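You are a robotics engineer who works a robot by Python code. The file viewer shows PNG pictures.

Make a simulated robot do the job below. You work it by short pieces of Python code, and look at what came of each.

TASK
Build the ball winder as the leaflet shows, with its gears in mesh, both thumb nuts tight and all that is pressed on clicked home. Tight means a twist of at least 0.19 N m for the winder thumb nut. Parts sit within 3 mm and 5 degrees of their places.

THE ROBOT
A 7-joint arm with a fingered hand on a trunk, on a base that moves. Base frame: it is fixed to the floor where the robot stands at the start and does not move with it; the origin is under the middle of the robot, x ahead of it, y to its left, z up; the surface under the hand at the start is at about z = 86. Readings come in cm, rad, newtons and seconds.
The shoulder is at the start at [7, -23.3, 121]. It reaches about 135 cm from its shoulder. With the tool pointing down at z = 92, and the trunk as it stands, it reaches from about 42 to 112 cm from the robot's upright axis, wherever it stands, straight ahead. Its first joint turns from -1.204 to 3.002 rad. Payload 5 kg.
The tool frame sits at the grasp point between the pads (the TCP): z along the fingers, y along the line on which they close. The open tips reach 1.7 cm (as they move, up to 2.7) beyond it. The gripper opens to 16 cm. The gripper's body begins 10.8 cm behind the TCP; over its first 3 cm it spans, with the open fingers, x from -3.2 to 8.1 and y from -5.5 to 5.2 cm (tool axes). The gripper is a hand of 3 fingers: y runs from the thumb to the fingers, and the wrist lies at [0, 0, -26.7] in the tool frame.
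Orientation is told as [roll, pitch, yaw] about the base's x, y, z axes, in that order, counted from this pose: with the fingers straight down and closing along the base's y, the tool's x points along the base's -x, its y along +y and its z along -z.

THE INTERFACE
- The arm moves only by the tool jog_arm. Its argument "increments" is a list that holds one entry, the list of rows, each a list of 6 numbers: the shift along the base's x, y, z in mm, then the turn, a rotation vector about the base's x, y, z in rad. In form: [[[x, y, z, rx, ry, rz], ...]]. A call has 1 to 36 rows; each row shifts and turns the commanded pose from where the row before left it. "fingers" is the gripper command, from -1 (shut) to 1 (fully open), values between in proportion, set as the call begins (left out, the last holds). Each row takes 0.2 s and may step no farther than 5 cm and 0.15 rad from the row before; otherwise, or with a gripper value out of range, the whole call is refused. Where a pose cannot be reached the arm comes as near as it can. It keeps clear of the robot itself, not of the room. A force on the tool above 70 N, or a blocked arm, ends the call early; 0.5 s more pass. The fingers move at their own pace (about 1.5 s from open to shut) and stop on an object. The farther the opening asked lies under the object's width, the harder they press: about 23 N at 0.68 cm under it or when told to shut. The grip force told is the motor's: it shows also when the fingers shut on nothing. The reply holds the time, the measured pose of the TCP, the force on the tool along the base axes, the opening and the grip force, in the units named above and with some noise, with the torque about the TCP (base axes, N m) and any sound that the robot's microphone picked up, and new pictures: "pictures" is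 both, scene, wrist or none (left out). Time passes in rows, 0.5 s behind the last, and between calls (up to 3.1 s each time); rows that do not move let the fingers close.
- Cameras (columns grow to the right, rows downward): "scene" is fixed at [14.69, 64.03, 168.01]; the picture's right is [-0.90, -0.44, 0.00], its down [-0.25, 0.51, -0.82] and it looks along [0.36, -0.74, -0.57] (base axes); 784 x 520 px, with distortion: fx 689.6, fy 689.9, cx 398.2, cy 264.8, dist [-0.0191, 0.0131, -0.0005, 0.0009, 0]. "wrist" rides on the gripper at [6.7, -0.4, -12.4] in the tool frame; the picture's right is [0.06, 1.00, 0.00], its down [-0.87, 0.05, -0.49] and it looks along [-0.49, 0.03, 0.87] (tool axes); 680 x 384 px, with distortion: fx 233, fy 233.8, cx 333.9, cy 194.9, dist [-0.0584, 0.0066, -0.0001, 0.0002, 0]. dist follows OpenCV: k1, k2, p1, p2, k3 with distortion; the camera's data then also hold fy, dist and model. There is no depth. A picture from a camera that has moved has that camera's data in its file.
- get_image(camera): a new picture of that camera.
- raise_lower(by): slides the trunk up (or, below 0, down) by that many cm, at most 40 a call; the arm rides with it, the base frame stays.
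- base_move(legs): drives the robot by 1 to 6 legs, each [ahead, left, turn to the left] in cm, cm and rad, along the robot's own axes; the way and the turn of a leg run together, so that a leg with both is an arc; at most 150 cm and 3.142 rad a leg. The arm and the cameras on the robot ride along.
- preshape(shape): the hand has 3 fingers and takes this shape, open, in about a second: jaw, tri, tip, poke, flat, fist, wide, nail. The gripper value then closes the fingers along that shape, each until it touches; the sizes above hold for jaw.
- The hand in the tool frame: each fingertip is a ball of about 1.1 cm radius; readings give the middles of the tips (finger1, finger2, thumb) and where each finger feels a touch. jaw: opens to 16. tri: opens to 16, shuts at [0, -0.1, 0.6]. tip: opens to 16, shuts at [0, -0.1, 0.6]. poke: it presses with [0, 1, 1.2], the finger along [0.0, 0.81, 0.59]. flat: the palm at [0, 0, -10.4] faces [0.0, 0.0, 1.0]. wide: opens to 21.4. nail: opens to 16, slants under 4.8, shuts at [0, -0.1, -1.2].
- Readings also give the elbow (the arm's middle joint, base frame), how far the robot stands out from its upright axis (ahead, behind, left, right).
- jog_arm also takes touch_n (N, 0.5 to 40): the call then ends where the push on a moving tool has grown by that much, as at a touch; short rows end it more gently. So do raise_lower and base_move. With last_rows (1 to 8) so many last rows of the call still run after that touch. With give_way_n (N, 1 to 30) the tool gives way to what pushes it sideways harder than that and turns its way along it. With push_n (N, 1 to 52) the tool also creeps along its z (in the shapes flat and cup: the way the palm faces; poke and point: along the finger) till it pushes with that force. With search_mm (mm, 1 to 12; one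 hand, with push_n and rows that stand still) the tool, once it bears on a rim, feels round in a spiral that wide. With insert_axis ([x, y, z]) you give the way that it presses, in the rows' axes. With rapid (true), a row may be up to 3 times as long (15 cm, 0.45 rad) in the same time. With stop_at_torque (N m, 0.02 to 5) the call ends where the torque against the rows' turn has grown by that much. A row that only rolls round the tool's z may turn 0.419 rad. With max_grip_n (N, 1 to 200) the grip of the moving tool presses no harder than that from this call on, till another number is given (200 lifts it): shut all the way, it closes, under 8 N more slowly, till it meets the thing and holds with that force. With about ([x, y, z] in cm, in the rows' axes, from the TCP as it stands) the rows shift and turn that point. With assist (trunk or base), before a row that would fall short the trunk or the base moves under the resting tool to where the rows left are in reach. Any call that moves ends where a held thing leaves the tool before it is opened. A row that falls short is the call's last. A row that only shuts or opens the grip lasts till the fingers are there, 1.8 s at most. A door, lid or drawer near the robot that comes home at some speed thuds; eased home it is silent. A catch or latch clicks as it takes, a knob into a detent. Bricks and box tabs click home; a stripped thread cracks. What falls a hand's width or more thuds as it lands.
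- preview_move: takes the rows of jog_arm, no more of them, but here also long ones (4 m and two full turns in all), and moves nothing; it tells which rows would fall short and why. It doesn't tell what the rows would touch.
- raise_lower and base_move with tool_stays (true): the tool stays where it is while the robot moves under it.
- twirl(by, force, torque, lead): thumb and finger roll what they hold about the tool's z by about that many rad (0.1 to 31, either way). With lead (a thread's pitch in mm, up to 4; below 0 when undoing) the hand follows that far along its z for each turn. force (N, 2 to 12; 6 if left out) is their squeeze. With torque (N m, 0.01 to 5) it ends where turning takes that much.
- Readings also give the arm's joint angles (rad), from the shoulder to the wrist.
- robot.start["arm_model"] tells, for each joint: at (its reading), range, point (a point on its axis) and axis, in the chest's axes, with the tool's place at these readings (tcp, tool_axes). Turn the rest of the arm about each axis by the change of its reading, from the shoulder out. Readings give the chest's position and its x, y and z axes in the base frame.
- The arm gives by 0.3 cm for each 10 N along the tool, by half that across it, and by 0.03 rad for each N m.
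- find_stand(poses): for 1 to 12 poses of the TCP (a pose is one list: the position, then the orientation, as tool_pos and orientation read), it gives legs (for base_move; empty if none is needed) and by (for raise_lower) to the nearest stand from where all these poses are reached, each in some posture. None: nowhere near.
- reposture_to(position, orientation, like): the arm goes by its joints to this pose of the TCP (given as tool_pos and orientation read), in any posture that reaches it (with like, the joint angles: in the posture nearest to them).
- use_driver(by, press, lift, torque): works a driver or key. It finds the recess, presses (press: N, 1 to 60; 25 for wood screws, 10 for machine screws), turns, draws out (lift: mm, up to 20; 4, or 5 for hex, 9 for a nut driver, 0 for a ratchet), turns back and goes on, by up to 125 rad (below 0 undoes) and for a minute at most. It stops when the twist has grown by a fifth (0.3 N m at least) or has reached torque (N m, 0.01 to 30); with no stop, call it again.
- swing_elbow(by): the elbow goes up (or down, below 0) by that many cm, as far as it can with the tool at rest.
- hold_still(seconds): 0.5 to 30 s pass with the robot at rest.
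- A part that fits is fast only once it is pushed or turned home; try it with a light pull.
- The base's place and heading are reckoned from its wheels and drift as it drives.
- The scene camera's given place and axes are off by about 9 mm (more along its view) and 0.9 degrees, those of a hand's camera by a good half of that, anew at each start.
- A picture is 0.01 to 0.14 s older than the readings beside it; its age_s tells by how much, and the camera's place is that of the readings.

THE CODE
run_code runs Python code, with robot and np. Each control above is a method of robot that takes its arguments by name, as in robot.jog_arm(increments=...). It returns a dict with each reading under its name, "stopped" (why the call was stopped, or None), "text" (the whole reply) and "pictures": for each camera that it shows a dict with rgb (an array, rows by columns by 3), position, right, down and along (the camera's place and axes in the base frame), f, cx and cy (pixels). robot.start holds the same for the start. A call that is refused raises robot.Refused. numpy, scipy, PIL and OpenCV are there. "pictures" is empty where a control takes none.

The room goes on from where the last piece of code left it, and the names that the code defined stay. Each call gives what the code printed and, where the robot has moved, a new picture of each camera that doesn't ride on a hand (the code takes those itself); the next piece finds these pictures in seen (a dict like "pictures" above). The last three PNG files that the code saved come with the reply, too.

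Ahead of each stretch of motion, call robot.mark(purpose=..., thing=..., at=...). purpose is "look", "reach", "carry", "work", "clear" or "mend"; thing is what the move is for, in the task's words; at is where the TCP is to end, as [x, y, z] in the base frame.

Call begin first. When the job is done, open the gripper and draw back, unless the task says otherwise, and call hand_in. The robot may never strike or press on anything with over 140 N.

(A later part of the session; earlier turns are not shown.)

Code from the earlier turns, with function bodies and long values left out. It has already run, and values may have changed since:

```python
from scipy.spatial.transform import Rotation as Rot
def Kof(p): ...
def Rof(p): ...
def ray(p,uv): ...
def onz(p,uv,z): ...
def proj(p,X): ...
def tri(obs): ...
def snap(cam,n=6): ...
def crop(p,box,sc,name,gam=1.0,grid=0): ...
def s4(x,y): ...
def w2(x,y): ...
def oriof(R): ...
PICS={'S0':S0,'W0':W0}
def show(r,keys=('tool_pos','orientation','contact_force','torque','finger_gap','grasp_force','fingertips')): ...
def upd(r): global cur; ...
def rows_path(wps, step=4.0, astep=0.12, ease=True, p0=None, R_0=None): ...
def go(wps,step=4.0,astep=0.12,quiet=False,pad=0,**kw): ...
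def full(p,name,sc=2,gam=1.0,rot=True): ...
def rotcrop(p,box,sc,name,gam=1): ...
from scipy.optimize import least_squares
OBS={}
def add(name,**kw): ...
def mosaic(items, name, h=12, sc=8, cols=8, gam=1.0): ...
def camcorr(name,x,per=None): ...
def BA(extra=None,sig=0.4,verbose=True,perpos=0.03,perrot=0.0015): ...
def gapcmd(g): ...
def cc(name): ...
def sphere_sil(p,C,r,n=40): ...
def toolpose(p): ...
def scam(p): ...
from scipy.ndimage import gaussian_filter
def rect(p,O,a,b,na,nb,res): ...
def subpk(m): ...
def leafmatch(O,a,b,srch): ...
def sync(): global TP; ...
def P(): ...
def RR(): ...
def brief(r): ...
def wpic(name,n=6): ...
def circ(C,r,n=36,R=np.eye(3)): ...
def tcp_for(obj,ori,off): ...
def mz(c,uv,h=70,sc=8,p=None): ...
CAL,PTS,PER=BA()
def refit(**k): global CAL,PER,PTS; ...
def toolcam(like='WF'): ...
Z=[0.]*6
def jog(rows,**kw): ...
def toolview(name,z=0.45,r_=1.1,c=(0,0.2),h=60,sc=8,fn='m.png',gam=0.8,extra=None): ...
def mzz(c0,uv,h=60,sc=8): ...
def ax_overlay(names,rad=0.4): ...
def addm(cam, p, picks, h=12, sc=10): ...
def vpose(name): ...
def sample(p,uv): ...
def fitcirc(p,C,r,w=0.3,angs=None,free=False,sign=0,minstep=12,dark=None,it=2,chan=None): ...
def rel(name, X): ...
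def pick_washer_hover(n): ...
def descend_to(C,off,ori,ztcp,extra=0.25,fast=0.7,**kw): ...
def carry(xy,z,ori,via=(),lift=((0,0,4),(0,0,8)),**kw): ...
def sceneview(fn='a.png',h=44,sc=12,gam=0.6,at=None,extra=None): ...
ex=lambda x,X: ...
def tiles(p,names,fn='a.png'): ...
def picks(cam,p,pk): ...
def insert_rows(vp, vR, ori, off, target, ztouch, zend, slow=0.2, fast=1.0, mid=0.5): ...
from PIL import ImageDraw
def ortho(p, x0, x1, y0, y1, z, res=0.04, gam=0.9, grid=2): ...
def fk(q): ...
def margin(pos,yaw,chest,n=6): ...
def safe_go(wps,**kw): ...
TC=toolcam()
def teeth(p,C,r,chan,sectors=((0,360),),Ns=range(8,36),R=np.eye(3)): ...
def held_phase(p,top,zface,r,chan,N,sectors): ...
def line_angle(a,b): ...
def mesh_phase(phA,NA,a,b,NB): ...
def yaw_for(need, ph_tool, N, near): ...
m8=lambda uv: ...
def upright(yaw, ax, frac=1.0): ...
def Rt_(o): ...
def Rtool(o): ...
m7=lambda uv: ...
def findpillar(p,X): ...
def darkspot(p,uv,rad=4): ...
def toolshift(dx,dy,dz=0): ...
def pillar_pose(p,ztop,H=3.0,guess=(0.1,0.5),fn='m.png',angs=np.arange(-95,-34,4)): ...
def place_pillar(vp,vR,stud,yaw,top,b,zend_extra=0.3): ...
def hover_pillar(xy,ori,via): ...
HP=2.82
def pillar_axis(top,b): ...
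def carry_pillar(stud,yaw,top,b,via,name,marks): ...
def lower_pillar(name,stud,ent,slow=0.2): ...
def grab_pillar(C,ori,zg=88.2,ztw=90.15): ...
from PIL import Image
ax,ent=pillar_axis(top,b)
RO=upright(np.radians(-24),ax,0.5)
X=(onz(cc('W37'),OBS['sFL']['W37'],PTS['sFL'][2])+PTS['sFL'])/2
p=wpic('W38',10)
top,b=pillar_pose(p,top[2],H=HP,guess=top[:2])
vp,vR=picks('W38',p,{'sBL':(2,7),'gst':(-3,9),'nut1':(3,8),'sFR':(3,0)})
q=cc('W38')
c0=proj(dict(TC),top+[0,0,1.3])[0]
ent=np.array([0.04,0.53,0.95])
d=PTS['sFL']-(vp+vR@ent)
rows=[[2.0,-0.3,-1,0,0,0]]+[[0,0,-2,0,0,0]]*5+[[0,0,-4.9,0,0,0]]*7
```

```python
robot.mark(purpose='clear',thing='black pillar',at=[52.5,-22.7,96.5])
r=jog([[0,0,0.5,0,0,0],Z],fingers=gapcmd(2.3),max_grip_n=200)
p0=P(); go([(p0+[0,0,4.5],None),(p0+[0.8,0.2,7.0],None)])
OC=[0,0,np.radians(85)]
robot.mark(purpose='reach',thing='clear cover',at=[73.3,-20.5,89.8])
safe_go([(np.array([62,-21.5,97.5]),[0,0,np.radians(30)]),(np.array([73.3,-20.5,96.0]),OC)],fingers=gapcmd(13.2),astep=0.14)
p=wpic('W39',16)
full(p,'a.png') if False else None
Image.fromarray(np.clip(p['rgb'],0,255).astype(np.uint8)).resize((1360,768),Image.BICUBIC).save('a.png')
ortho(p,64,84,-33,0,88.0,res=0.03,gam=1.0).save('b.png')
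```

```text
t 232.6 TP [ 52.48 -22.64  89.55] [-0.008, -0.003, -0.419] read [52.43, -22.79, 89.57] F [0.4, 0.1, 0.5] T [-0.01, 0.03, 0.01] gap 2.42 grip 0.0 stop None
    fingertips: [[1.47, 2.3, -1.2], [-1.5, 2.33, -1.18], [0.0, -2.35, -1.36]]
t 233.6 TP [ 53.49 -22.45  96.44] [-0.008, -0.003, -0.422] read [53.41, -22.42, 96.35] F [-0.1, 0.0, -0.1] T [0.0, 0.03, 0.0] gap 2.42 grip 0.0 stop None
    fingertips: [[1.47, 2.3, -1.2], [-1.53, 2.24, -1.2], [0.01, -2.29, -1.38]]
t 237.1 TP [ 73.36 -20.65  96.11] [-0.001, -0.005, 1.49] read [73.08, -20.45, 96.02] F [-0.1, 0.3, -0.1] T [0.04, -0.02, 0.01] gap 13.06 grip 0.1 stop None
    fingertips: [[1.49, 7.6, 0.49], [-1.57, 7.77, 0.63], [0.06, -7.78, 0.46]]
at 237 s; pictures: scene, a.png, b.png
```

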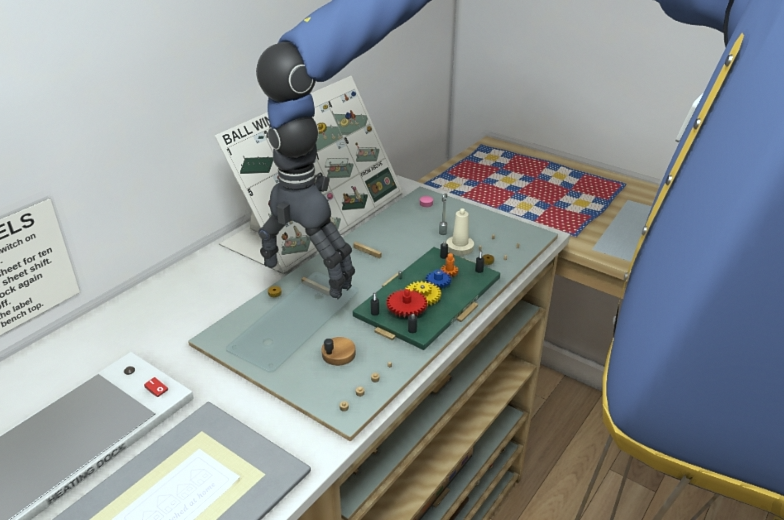

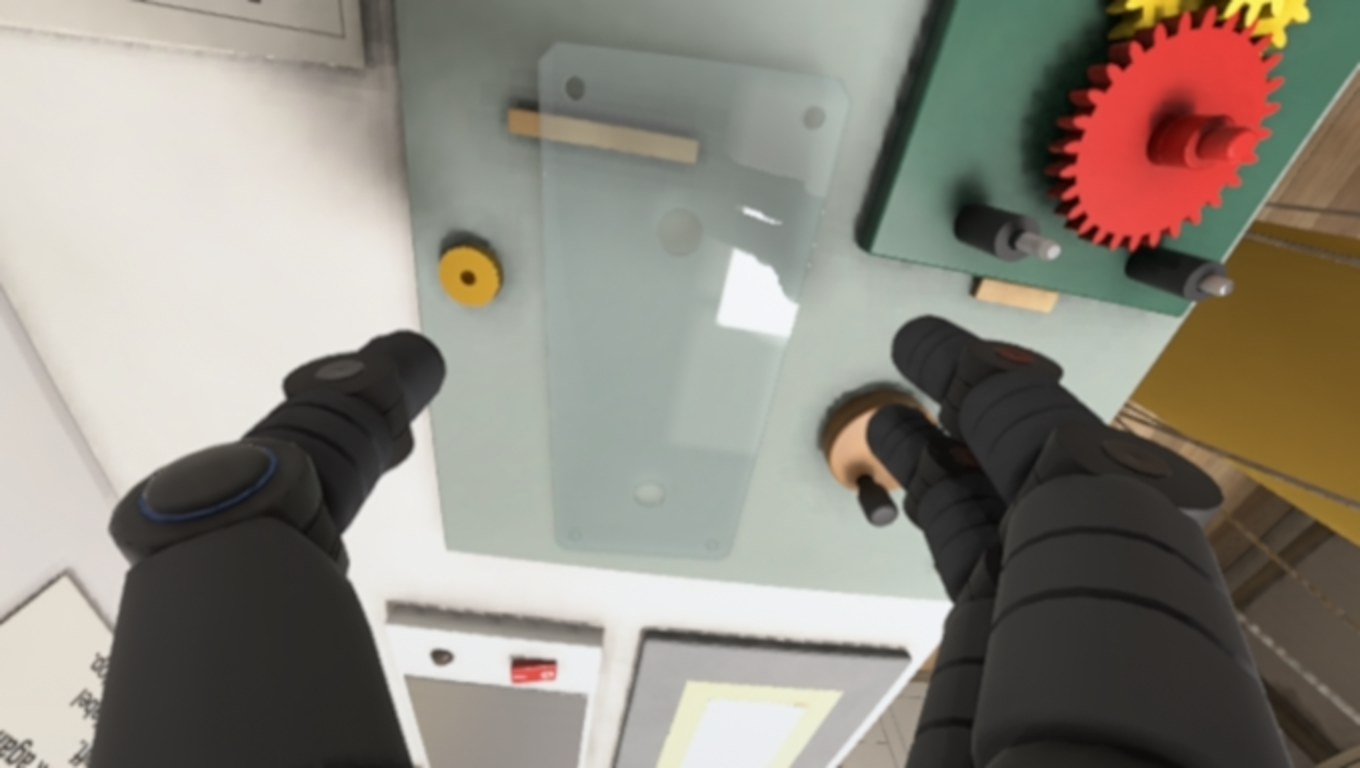

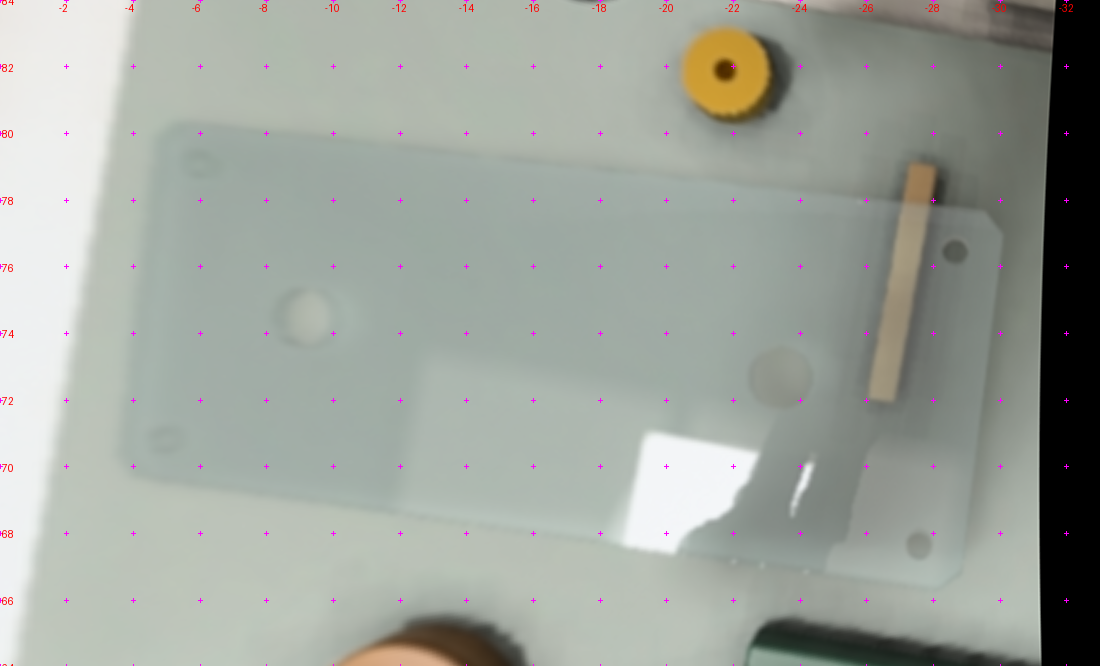

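```python
hs={'hBR':(575,88),'hFR':(814,118),'hO':(680,232),'hR':(650,493),'hBL':(575,536),'hFL':(712,545)}
def enh(p,uv,h=16,sc=10):
    import cv2
    M=np.array([[1/sc,0,uv[0]-(2*h*sc-1)/2/sc],[0,1/sc,uv[1]-(2*h*sc-1)/2/sc]])
    im=cv2.warpAffine(p['rgb'].astype(np.float32),M,(2*h*sc,2*h*sc),flags=cv2.INTER_CUBIC|cv2.WARP_INVERSE_MAP)
    lo,hi=np.percentile(im,0.5,axis=(0,1)),np.percentile(im,99.5,axis=(0,1)); s=max((hi-lo).max(),8)
    return np.clip((im-(lo+hi)/2)/s*230+128,0,255).astype(np.uint8)
def emos(items,fn,h=16,sc=10,cols=4):
    W=2*h*sc; n=len(items); im=Image.new('RGB',(W*min(cols,n),W*((n-1)//cols+1))); d=ImageDraw.Draw(im)
    for i,it in enumerate(items):
        p_,uv,name=it[:3]; ox,oy=(i%cols)*W,(i//cols)*W; im.paste(Image.fromarray(enh(p_,uv,h,sc)),(ox,oy)); d.text((ox+2,oy+2),name,fill=(255,255,0))
        c=(W-1)/2; d.line([ox+c-5,oy+c,ox+c+5,oy+c],fill=(255,0,0)); d.line([ox+c,oy+c-5,ox+c,oy+c+5],fill=(255,0,0))
        if len(it)>3:
            for u in it[3]:
                x,y=(u-uv)*sc+c
                if 0<=x<W and 0<=y<W: d.ellipse([ox+x-1,oy+y-1,ox+x+1,oy+y+1],fill=(255,0,255))
    im.save(fn)
huv={k:np.array(w2(*v)) for k,v in hs.items()}
emos([(p,uv,k) for k,uv in huv.items()],'a.png',h=16,sc=12,cols=3)
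tiles(p,['sBL','sFL','nut1','knob','bBL'],fn='b.png')
```

```text
['sBL', 'sFL', 'nut1', 'knob', 'bBL']
at 237 s; pictures: a.png, b.png
```

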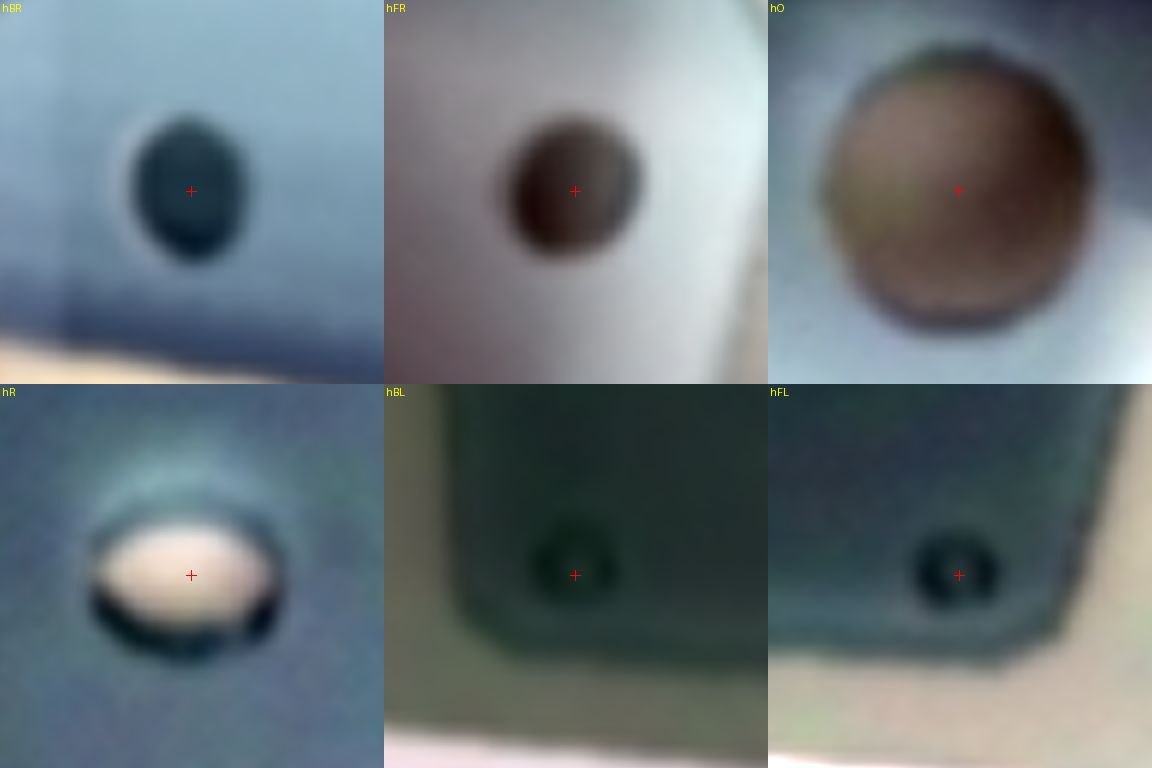

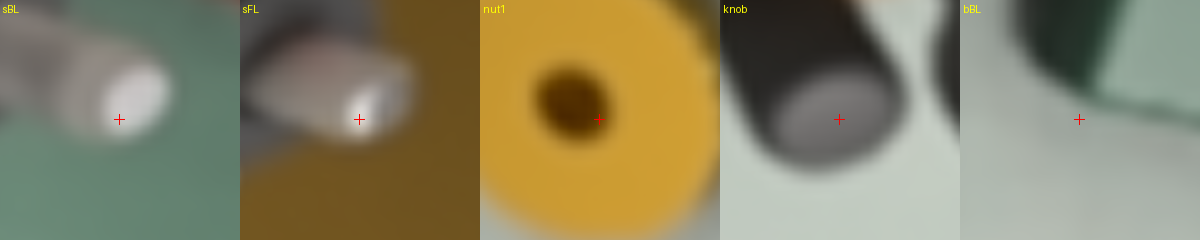

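```python
vp,vR=picks('W39',p,{'sBL':(16,-18),'sFL':(20,-18),'nut1':(-26,-16),'knob':(-4,-3)})
print(vp,oriof(vR),PTS['nut1'],PTS['knob'])
off={'hBR':(-0.2,-0.1),'hFR':(-0.1,-0.4),'hO':(-0.1,-0.1),'hR':(-0.45,0.2),'hBL':(0,-0.8),'hFL':(-0.2,-0.45)}
H39={k:huv[k]+off[k] for k in huv}
# model from studs
St=np.array([PTS[k][:2] for k in ['sBL','sFL','sFR','sBR']]); Cc=St.mean(0)
vv=(St[0]+St[1]-St[2]-St[3]); vv/=np.linalg.norm(vv); uu=np.array([vv[1],-vv[0]]); YB=np.arctan2(uu[1],uu[0]); print('centre',Cc,'yaw',np.degrees(YB))
for k in ['sBL','sFL','sFR','sBR','ax1','ax2','ax3','ax4','gst']: print(k,np.round([(PTS[k][:2]-Cc)@uu,(PTS[k][:2]-Cc)@vv,PTS[k][2]],3))
MH={'hBL':(4.2,11.47),'hFL':(-4.2,11.47),'hFR':(-4.2,-11.47),'hBR':(4.2,-11.47),'hR':(0,7.53),'hO':(0,-6.97)}
def fitcover(cam,H,x0,M=MH,prior=None):
    def f(x):
        R=Rot.from_euler('xyz',x[3:]).as_matrix()
        e=[proj(cam,x[:3]+R@np.array([*M[k],0]))[0]-H[k] for k in H]; e=np.concatenate(e)
        return e if prior is None else np.r_[e,prior(x)]
    s=least_squares(f,x0); return s.x,np.round(s.fun,2)
q=cc('W39')
x,e=fitcover(q,H39,[73.4,-16.7,88,0,0,-0.1]); print(x,np.degrees(x[3:]),e)
M2=dict(MH); M2['hR']=(0,6.97); M2['hO']=(0,-7.53)
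x2,e2=fitcover(q,H39,[73.4,-16.7,88,0,0,-0.1],M2); print(x2,np.degrees(x2[3:]),e2)
Rc=Rot.from_euler('xyz',x[3:]).as_matrix()
for k in MH: print(k,x[:3]+Rc@np.array([*MH[k],0]))
```

```text
W39 res {'sBL': [-0.1, -0.2], 'sFL': [-0.0, 0.2], 'nut1': [0.1, 0.1], 'knob': [0.1, -0.0]}
[ 73.3  -20.51  95.97] [ 0.   -0.01  1.49] [ 81.51 -21.77  88.53] [ 62.77 -10.53  91.36]
centre [ 54.74 -34.28] yaw -10.317567090286428
sBL [ 4.2  11.47 93.28]
sFL [-4.2  11.48 92.26]
sFR [ -4.2  -11.49  93.29]
sBR [  4.2  -11.47  92.27]
ax1 [-0.02  7.51 91.24]
ax2 [-0.01  2.42 91.29]
ax3 [-0.01 -3.13 91.32]
ax4 [-0.02 -6.92 91.37]
gst [ 6.89 -0.   90.26]
[ 73.46 -16.53  88.33  -0.05  -0.    -0.12] [-2.99 -0.04 -7.1 ] [-0.12 -0.16 -0.14  0.2   0.23 -0.07  0.06  0.19 -0.03 -0.13  0.06 -0.03]
[ 73.49 -16.41  88.65  -0.08  -0.01  -0.12] [-4.36 -0.39 -7.04] [-2.09  1.69  1.4   2.31  0.85 -4.34  0.26 -1.64 -0.19  0.98 -0.11  0.7 ]
hBL [79.05 -5.69 87.73]
hFL [70.71 -4.65 87.72]
hFR [ 67.88 -27.38  88.92]
hBR [ 76.22 -28.42  88.93]
hR [74.39 -9.07 87.93]
hO [ 72.6  -23.44  88.69]
at 237 s; pictures: none, as the robot has not moved
```

```python
print(PTS['cH1'],PTS['cH2'])
CV=x.copy(); yawc=CV[5]; OC=[0,0,yawc+np.pi/2]
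Cg=CV[:3]+Rc@np.array([0,-1.3,0]); print(Cg)
PICS['Wh']=PICS['W39']; PER['Wh']=PER.get('W39')
r=descend_to(Cg,(0,-0.1),OC,89.15,extra=0.25,fast=1.3,touch_n=3,fingers=gapcmd(12.2))
PER.pop('Wh',None)
p=wpic('W40',12)
Image.fromarray(np.clip(p['rgb'],0,255).astype(np.uint8)).resize((1360,768),Image.BICUBIC).save('a.png')
sceneview('b.png',h=60,sc=8,gam=0.7);
```

```text
[74.3  -9.15 88.  ] [ 72.53 -23.43  88.8 ]
[ 73.3  -17.82  88.39]
t 241.5 TP [ 73.13 -17.87  89.08] [-0.003, 0.007, 1.445] read [72.9, -17.88, 88.98] F [-0.3, -1.4, 1.2] T [-0.01, 0.02, -0.01] gap 12.11 grip 0.0 stop stopped in row 8: the force on the tool changed by as much as was asked; the commanded pose now lies on the row's line, as far along as the tool got
    fingertips: [[1.52, 7.07, 0.77], [-1.44, 7.12, 0.56], [0.03, -7.21, 0.51]]
    stopped in row 8: the force on the tool changed by as much as was asked; the commanded pose now lies on the row's line, as far along as the tool got
at 241 s; pictures: scene, a.png, b.png
```

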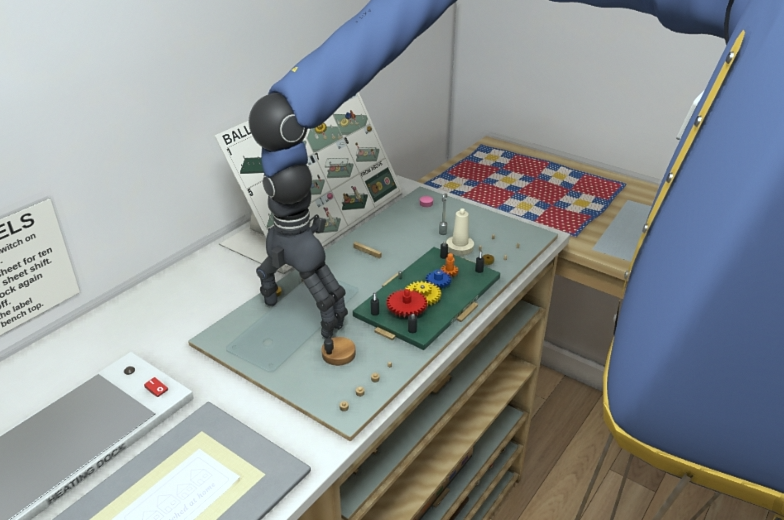

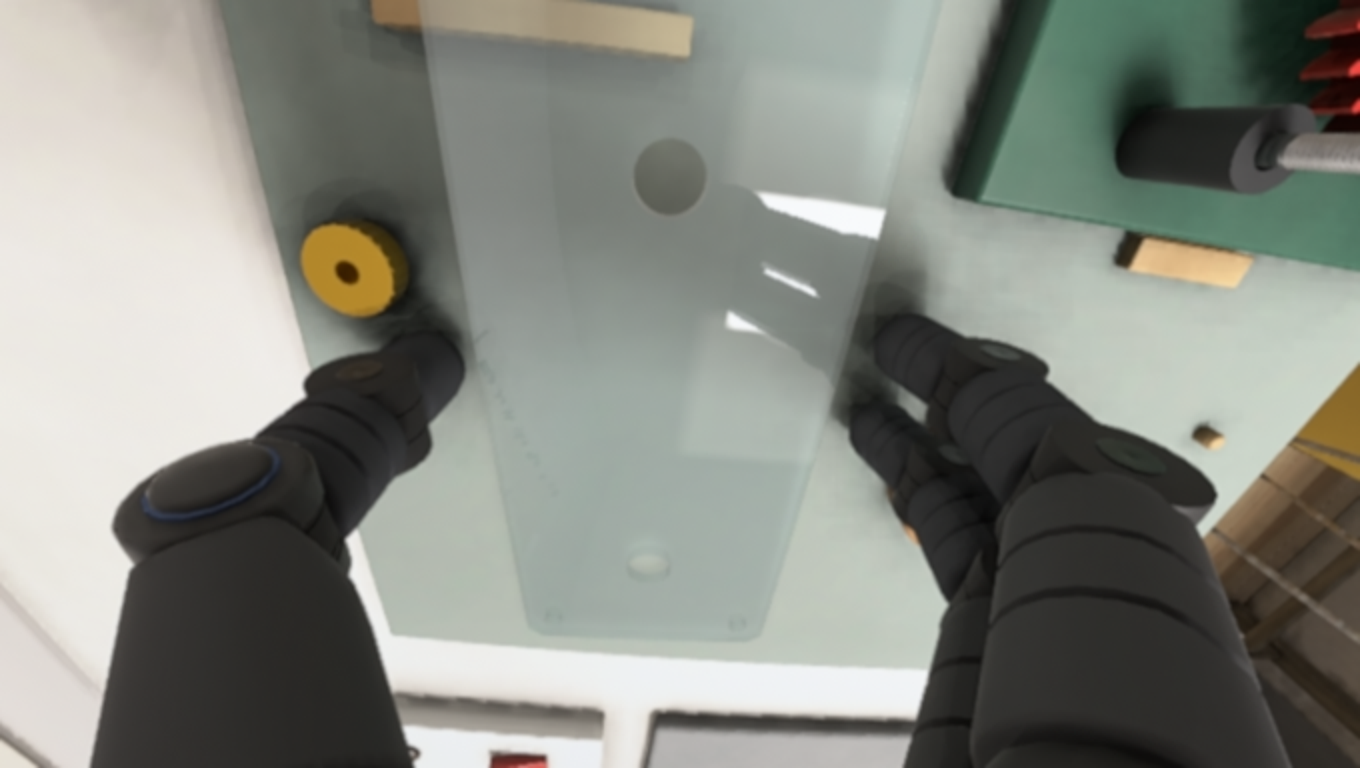

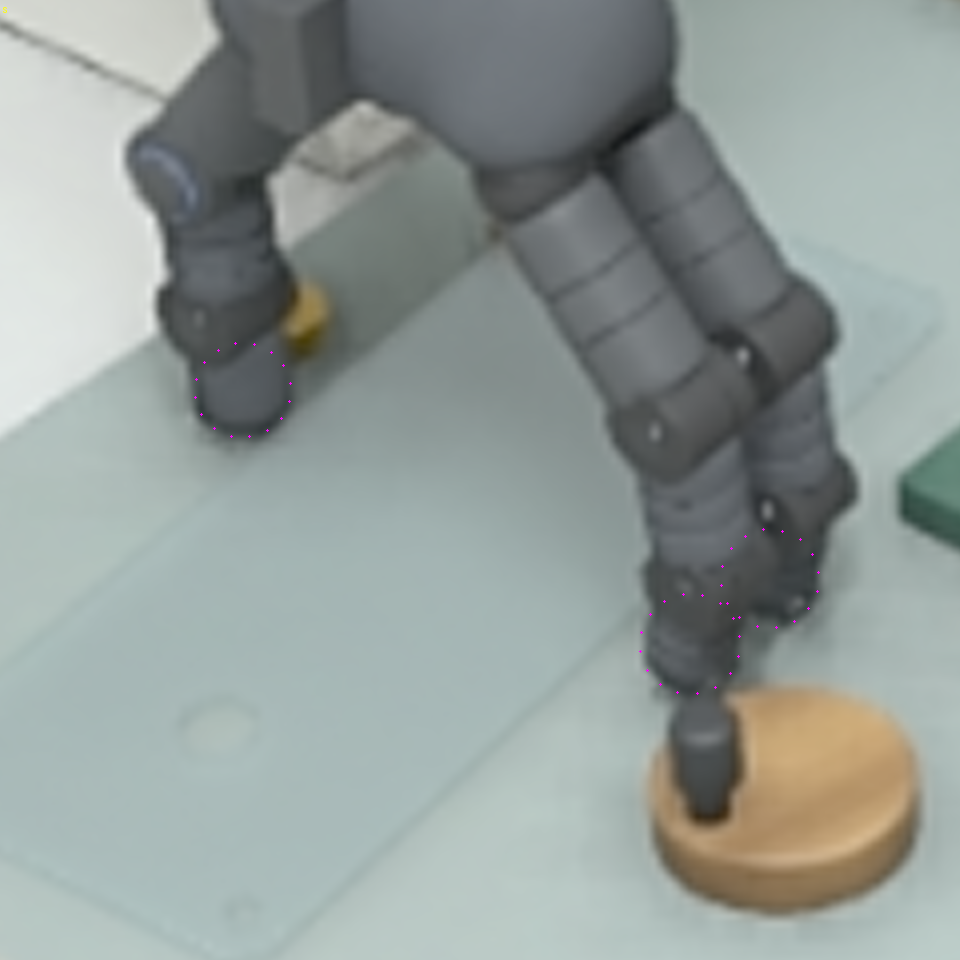

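```python
r=jog([toolshift(0,-0.18,-0.02),Z,Z,Z],fingers=gapcmd(9.3),max_grip_n=15)
p=wpic('W41',12)
Image.fromarray(np.clip(p['rgb'],0,255).astype(np.uint8)).resize((1360,768),Image.BICUBIC).save('a.png')
```

```text
t 242.8 TP [ 73.31 -17.75  89.2 ] [-0.001, 0.007, 1.445] read [73.16, -17.86, 89.06] F [-1.5, -0.6, 0.7] T [0.02, 0.03, 0.0] gap 10.32 grip 15.8 stop None
    mean force: [-0.59, -0.02, 0.55]
    fingertips: [[1.46, 6.15, 0.78], [-1.53, 6.16, 0.68], [-0.01, -6.44, 0.59]]
    touch: [[1.5, 5.41, 0.74], [-1.59, 5.45, 0.82], [-0.01, -5.47, 0.54]]
at 243 s; pictures: scene, a.png
```

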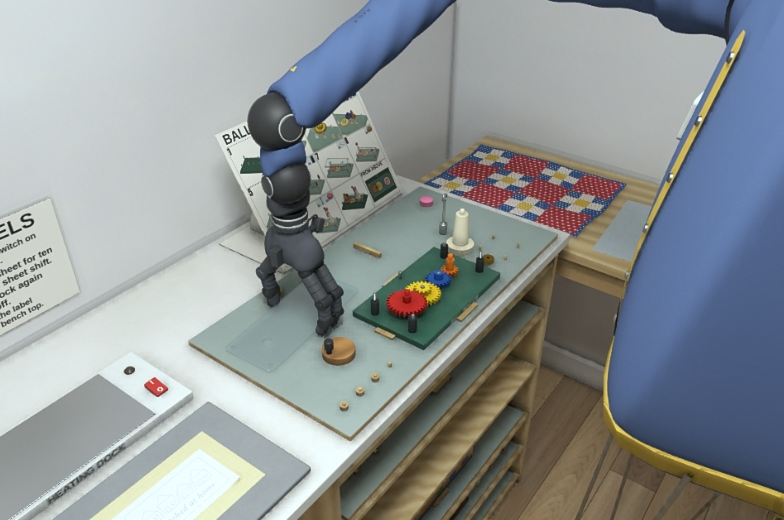

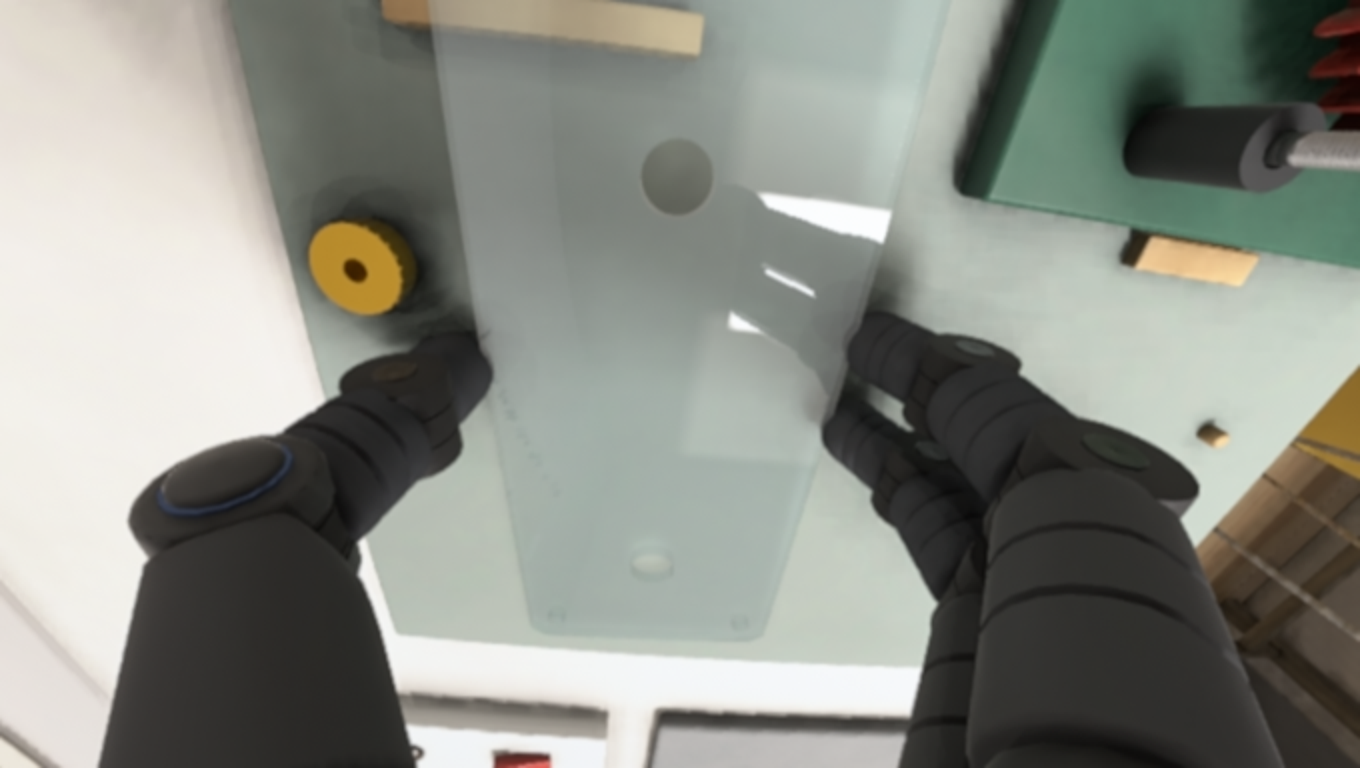

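```python
robot.mark(purpose='carry',thing='clear cover',at=[54.5,-35.6,92.4])
r=jog([[0,0,3,0,0,0],[0,0,6,0,0,0],[0,0,8,0,0,0],[0,0,8,0,0,0]])
p=wpic('W42',16)
Image.fromarray(np.clip(p['rgb'],0,255).astype(np.uint8)).resize((1360,768),Image.BICUBIC).save('a.png')
hs={'hO':(677,177),'hR':(652,565),'hBL':(556,616),'hFL':(740,623)}
huv={k:np.array(w2(*v)) for k,v in hs.items()}
emos([(p,uv,k) for k,uv in huv.items()]+[(cc('W41'),uv,k+' before') for k,uv in huv.items()],'b.png',h=22,sc=8,cols=4)
```

```text
t 244.1 TP [ 73.29 -17.79  91.65] [-0.003, 0.008, 1.444] read [73.1, -17.92, 91.49] F [0.9, 0.0, -1.6] T [0.01, 0.01, 0.01] gap 10.23 grip 15.0 stop None
    fingertips: [[1.46, 6.15, 0.78], [-1.54, 6.13, 0.7], [-0.01, -6.44, 0.59]]
    touch: [[1.48, 5.39, 0.76], [-1.49, 5.3, 0.66], [-0.05, -5.52, 0.7]]
at 244 s; pictures: scene, a.png, b.png
```

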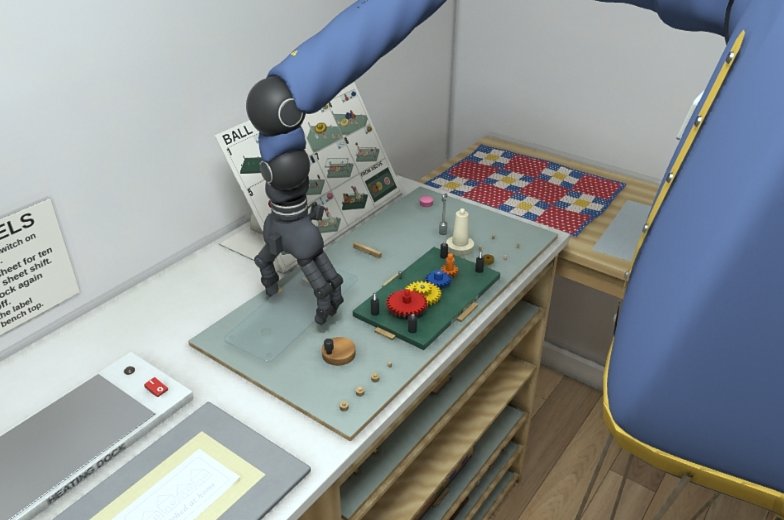

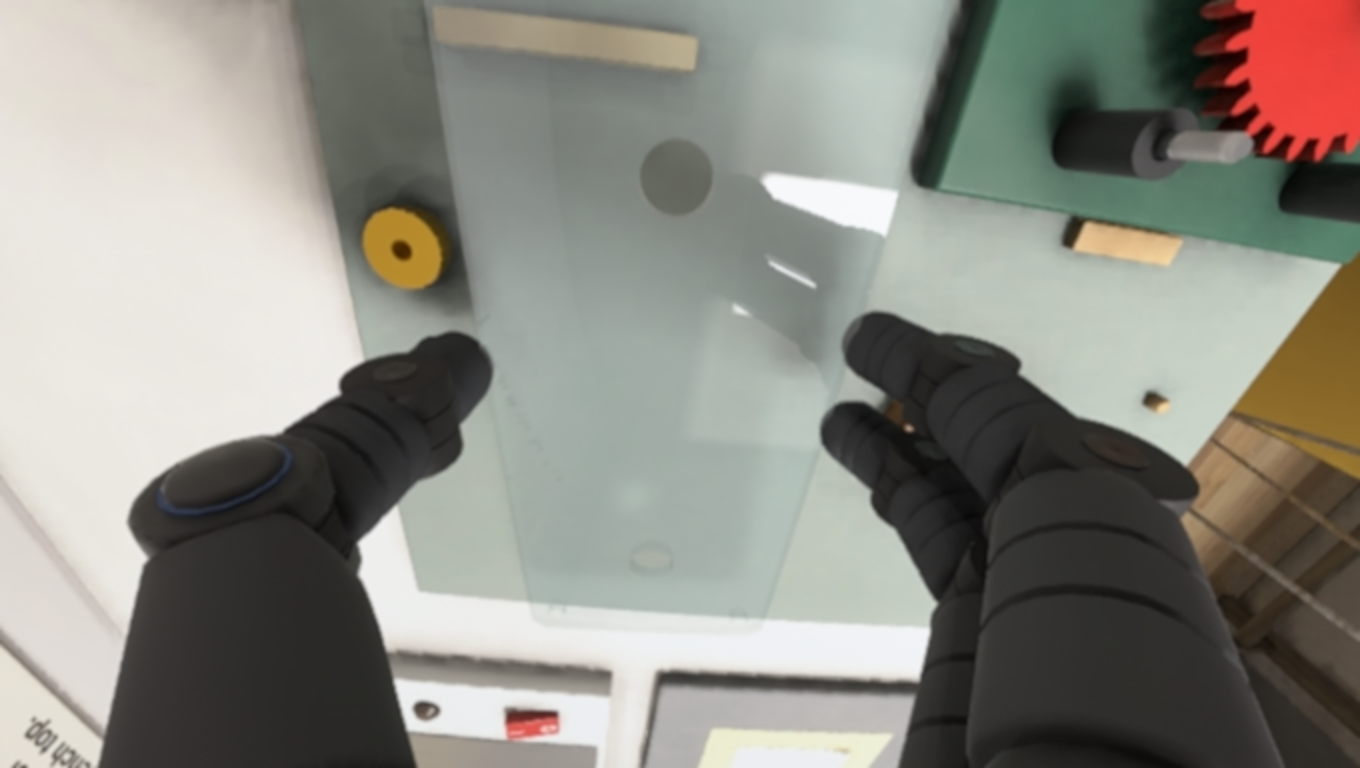

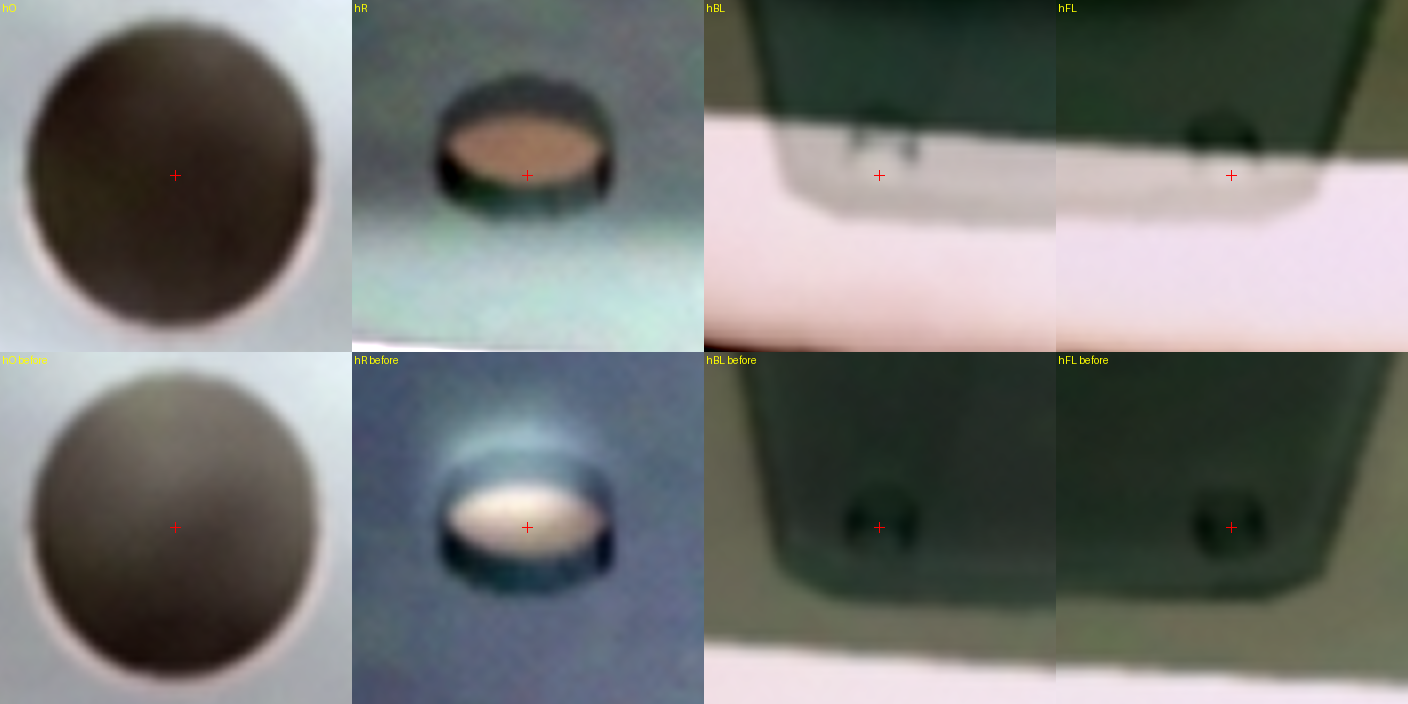

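```python
H42={k:huv[k]+o for k,o in {'hO':(-0.45,-0.3),'hR':(-0.3,-3.3),'hBL':(0.45,-4.1),'hFL':(-0.95,-3.8)}.items()}
H41={k:huv[k]+o for k,o in {'hO':(-0.05,-0.3),'hR':(-0.05,-0.95),'hBL':(0.3,-0.8),'hFL':(-0.3,-0.55)}.items()}
# cover frame: X=u (back), Y=v (left), Z up.  in tool frame: u=-y_t, v=-x_t, up=-z_t
RT0=np.array([[0,-1,0],[-1,0,0],[0,0,-1.]]).T
def cpose(x): return np.array(x[:3]),RT0@Rot.from_euler('xyz',x[3:6]).as_matrix()
TH=0.5
def edgepts(q,c,R,segs,w=2.5,thr=1.0):
    out=[]
    for name,a,b,n in segs:
        a=np.array(a,float); b=np.array(b,float)
        for t in np.linspace(0,1,n):
            X=a+t*(b-a); u=proj(q,c+R@X)[0]; u2=proj(q,c+R@(X+0.01*(b-a)))[0]; tg=(u2-u)/np.linalg.norm(u2-u); nr=np.array([-tg[1],tg[0]])
            if not(6<u[0]<674 and 6<u[1]<378): continue
            ss=np.arange(-w-1.5,w+1.51,0.25); pr=np.mean([sample(q,u+k*tg+ss[:,None]*nr) for k in (-2,-1,0,1,2)],0)
            g=np.linalg.norm(gaussian_filter(pr,(2,0),order=(1,0),mode='nearest'),axis=1)*4; g[:6]=0; g[-6:]=0; i=int(np.argmax(g))
            if i<=6 or i>=len(ss)-7 or g[i]<thr or g[i]>25: continue
            di=0.5*(g[i-1]-g[i+1])/(g[i-1]-2*g[i]+g[i+1]-1e-9); out.append((name,X,u+(ss[i]+0.25*di)*nr,nr))
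    return out
def segs(W2,L2): return [('B',(W2,-9,TH/2),(W2,11.5,TH/2),50),('F',(-W2,-9,TH/2),(-W2,11.5,TH/2),50),('L',(-4,L2,TH/2),(4,L2,TH/2),14)]
def fit_inhand(name,H,x0,W2=5.4,L2=12.67,free=False,wH=2.0,it=2,fn=None):
    q=dict(TC); q['rgb']=PICS[name]['rgb']; x=np.array(x0,float)
    def fh(x):
        c,R=cpose(x); return np.concatenate([proj(q,c+R@np.array([*MH[k],0]))[0]-H[k] for k in H])*wH
    if len(H)>=4: x=least_squares(fh,x).x
    for _ in range(it):
        c,R=cpose(x); E=edgepts(q,c,R,segs(W2,L2))
        def f(y):
            c,R=cpose(y); w2_,l2_=(y[6],y[7]) if free else (W2,L2); e=[]
            for nm,X,u,nr in E:
                X=X.copy()
                if nm=='B':X[0]=w2_
                elif nm=='F':X[0]=-w2_
                else: X[1]=l2_
                e.append((proj(q,c+R@X)[0]-u)@nr)
            return np.r_[fh(y),np.array(e)*0.6]
        s=least_squares(f,np.r_[x,W2,L2] if free else x,loss='cauchy',f_scale=0.4); x=s.x[:6]
        if free: W2,L2=s.x[6:]
    print(name,'c',np.round(x[:3],3),'deg',np.round(np.degrees(x[3:]),2),'W2,L2',round(W2,3),round(L2,3),'holes',np.round(fh(x)/wH,2),'edges',len(E),round(np.median(np.abs(s.fun[2*len(H):]))/0.6,2))
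    if fn:
        im=Image.fromarray(np.clip(q['rgb'],0,255).astype(np.uint8)).resize((1360,768),Image.BICUBIC); d=ImageDraw.Draw(im); c,R=cpose(x)
        for nm,X,u,nr in E: d.point(list(u*2+0.5),fill=(255,0,0))
        for k in MH:
            for u in proj(q,c+(circ([*MH[k],TH/2],0.92 if k in('hR','hO') else 0.4,20))@R.T): d.point(list(u*2+0.5),fill=(255,0,255))
        im.save(fn)
    return x
x41=fit_inhand('W41',H41,[-1.3,0,0.8,-0.05,0,0],free=True)
x42=fit_inhand('W42',H42,x41,free=True,fn='a.png')
vp,vR=vpose('W41'); c,R=cpose(x41); print(vp,vp+vR@c,np.degrees(Rot.from_matrix(vR@R).as_euler('xyz')))
```

```text
W41 c [-1.35  0.01  0.95] deg [-2.08  0.01  0.17] W2,L2 5.42 12.767 holes [-0.14  0.   -0.02  0.02 -0.14  0.02  0.01 -0.49] edges 89 0.1
W42 c [-1.33 -0.01  0.97] deg [-3.45  0.36  0.09] W2,L2 5.41 12.748 holes [ 0.04 -0.01 -0.04  0.16 -0.   -0.06 -0.02 -0.04] edges 82 0.1
[ 73.31 -17.75  89.2 ] [ 73.47 -16.42  88.24] [-2.49 -0.04 -7.04]
at 244 s; pictures: a.png
```

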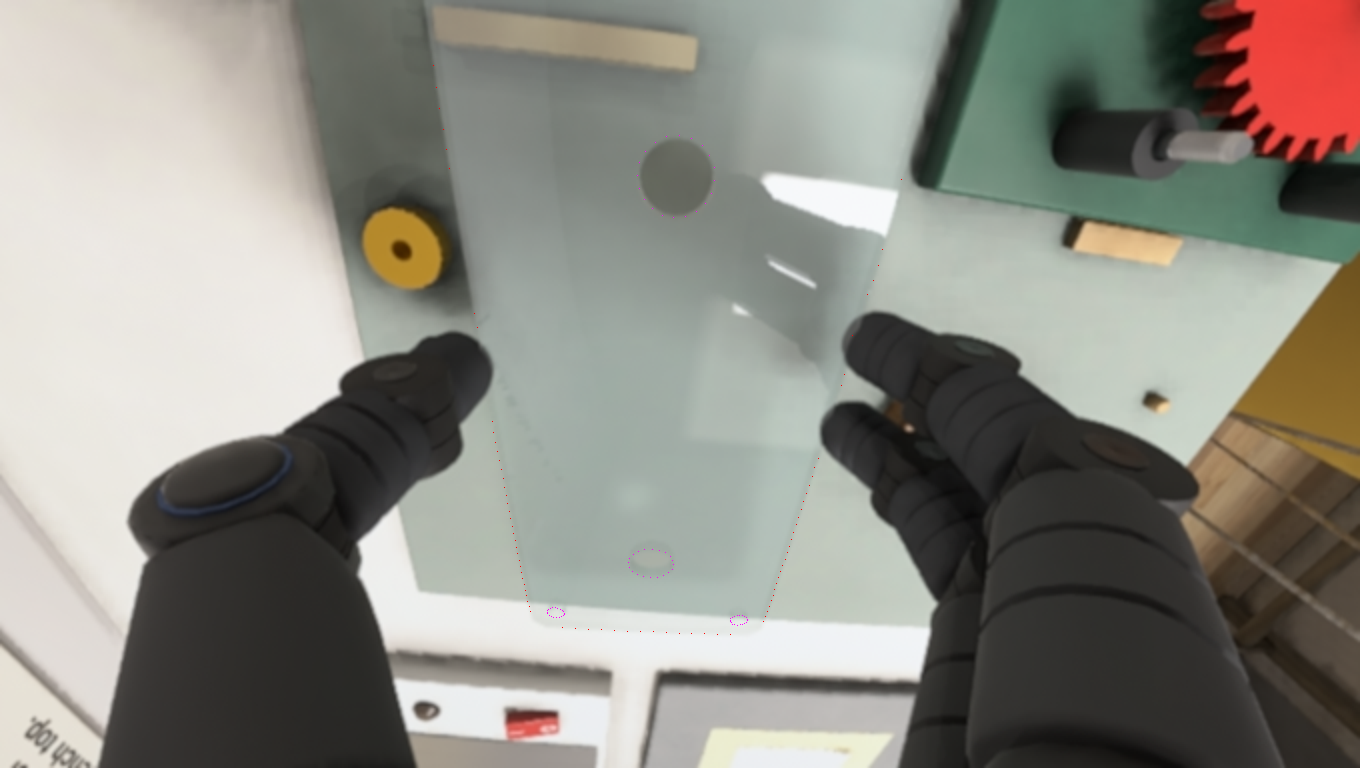

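```python
def cover_target(x,zmid,dxy=(0,0),pitch=0):
    c,R=cpose(x); Rw=Rot.from_euler('xyz',[pitch,0,YB]).as_matrix(); Rt=Rw@R.T
    return np.array([Cc[0]+dxy[0],Cc[1]+dxy[1],zmid])-Rt@c,Rt
g,Rt=cover_target(x42,94.8); print(g,oriof(Rt))
p0=P()
safe_go([(p0+[-0.5,-0.5,3.0],Rot.from_rotvec(0.5*Rot.from_matrix(Rt@RR().T).as_rotvec()).as_matrix()@RR()),(p0+[-3,-3,5.3],Rt),(g+[2,2,1.2],Rt),(g,Rt)],step=3.0)
p=wpic('W43',16)
Image.fromarray(np.clip(p['rgb'],0,255).astype(np.uint8)).resize((1360,768),Image.BICUBIC).save('a.png')
emos([(p,H42[k],k) for k in H42],'b.png',h=22,sc=8,cols=4)
tiles(p,['sBL','sFL','sBR','sFR','ax2','ax3','gst','nut1','knob','bBL','bFL'],fn='m.png')
```

```text
[ 54.47 -35.63  95.68] [-0.01 -0.06  1.39]
t 246.6 TP [ 54.4  -35.59  95.6 ] [-0.004, -0.064, 1.384] read [54.26, -35.79, 95.54] F [-0.8, 0.1, -1.8] T [0.01, -0.04, -0.03] gap 10.22 grip 15.2 stop None
    fingertips: [[1.46, 6.15, 0.78], [-1.54, 6.13, 0.7], [-0.01, -6.44, 0.59]]
    touch: [[1.51, 5.26, 0.74], [-1.51, 5.31, 0.66], [-0.01, -5.51, 0.78]]
['sBL', 'sFL', 'ax2', 'ax3', 'gst', 'nut1', 'knob', 'bBL', 'bFL']
at 247 s; pictures: scene, a.png, b.png, m.png
```

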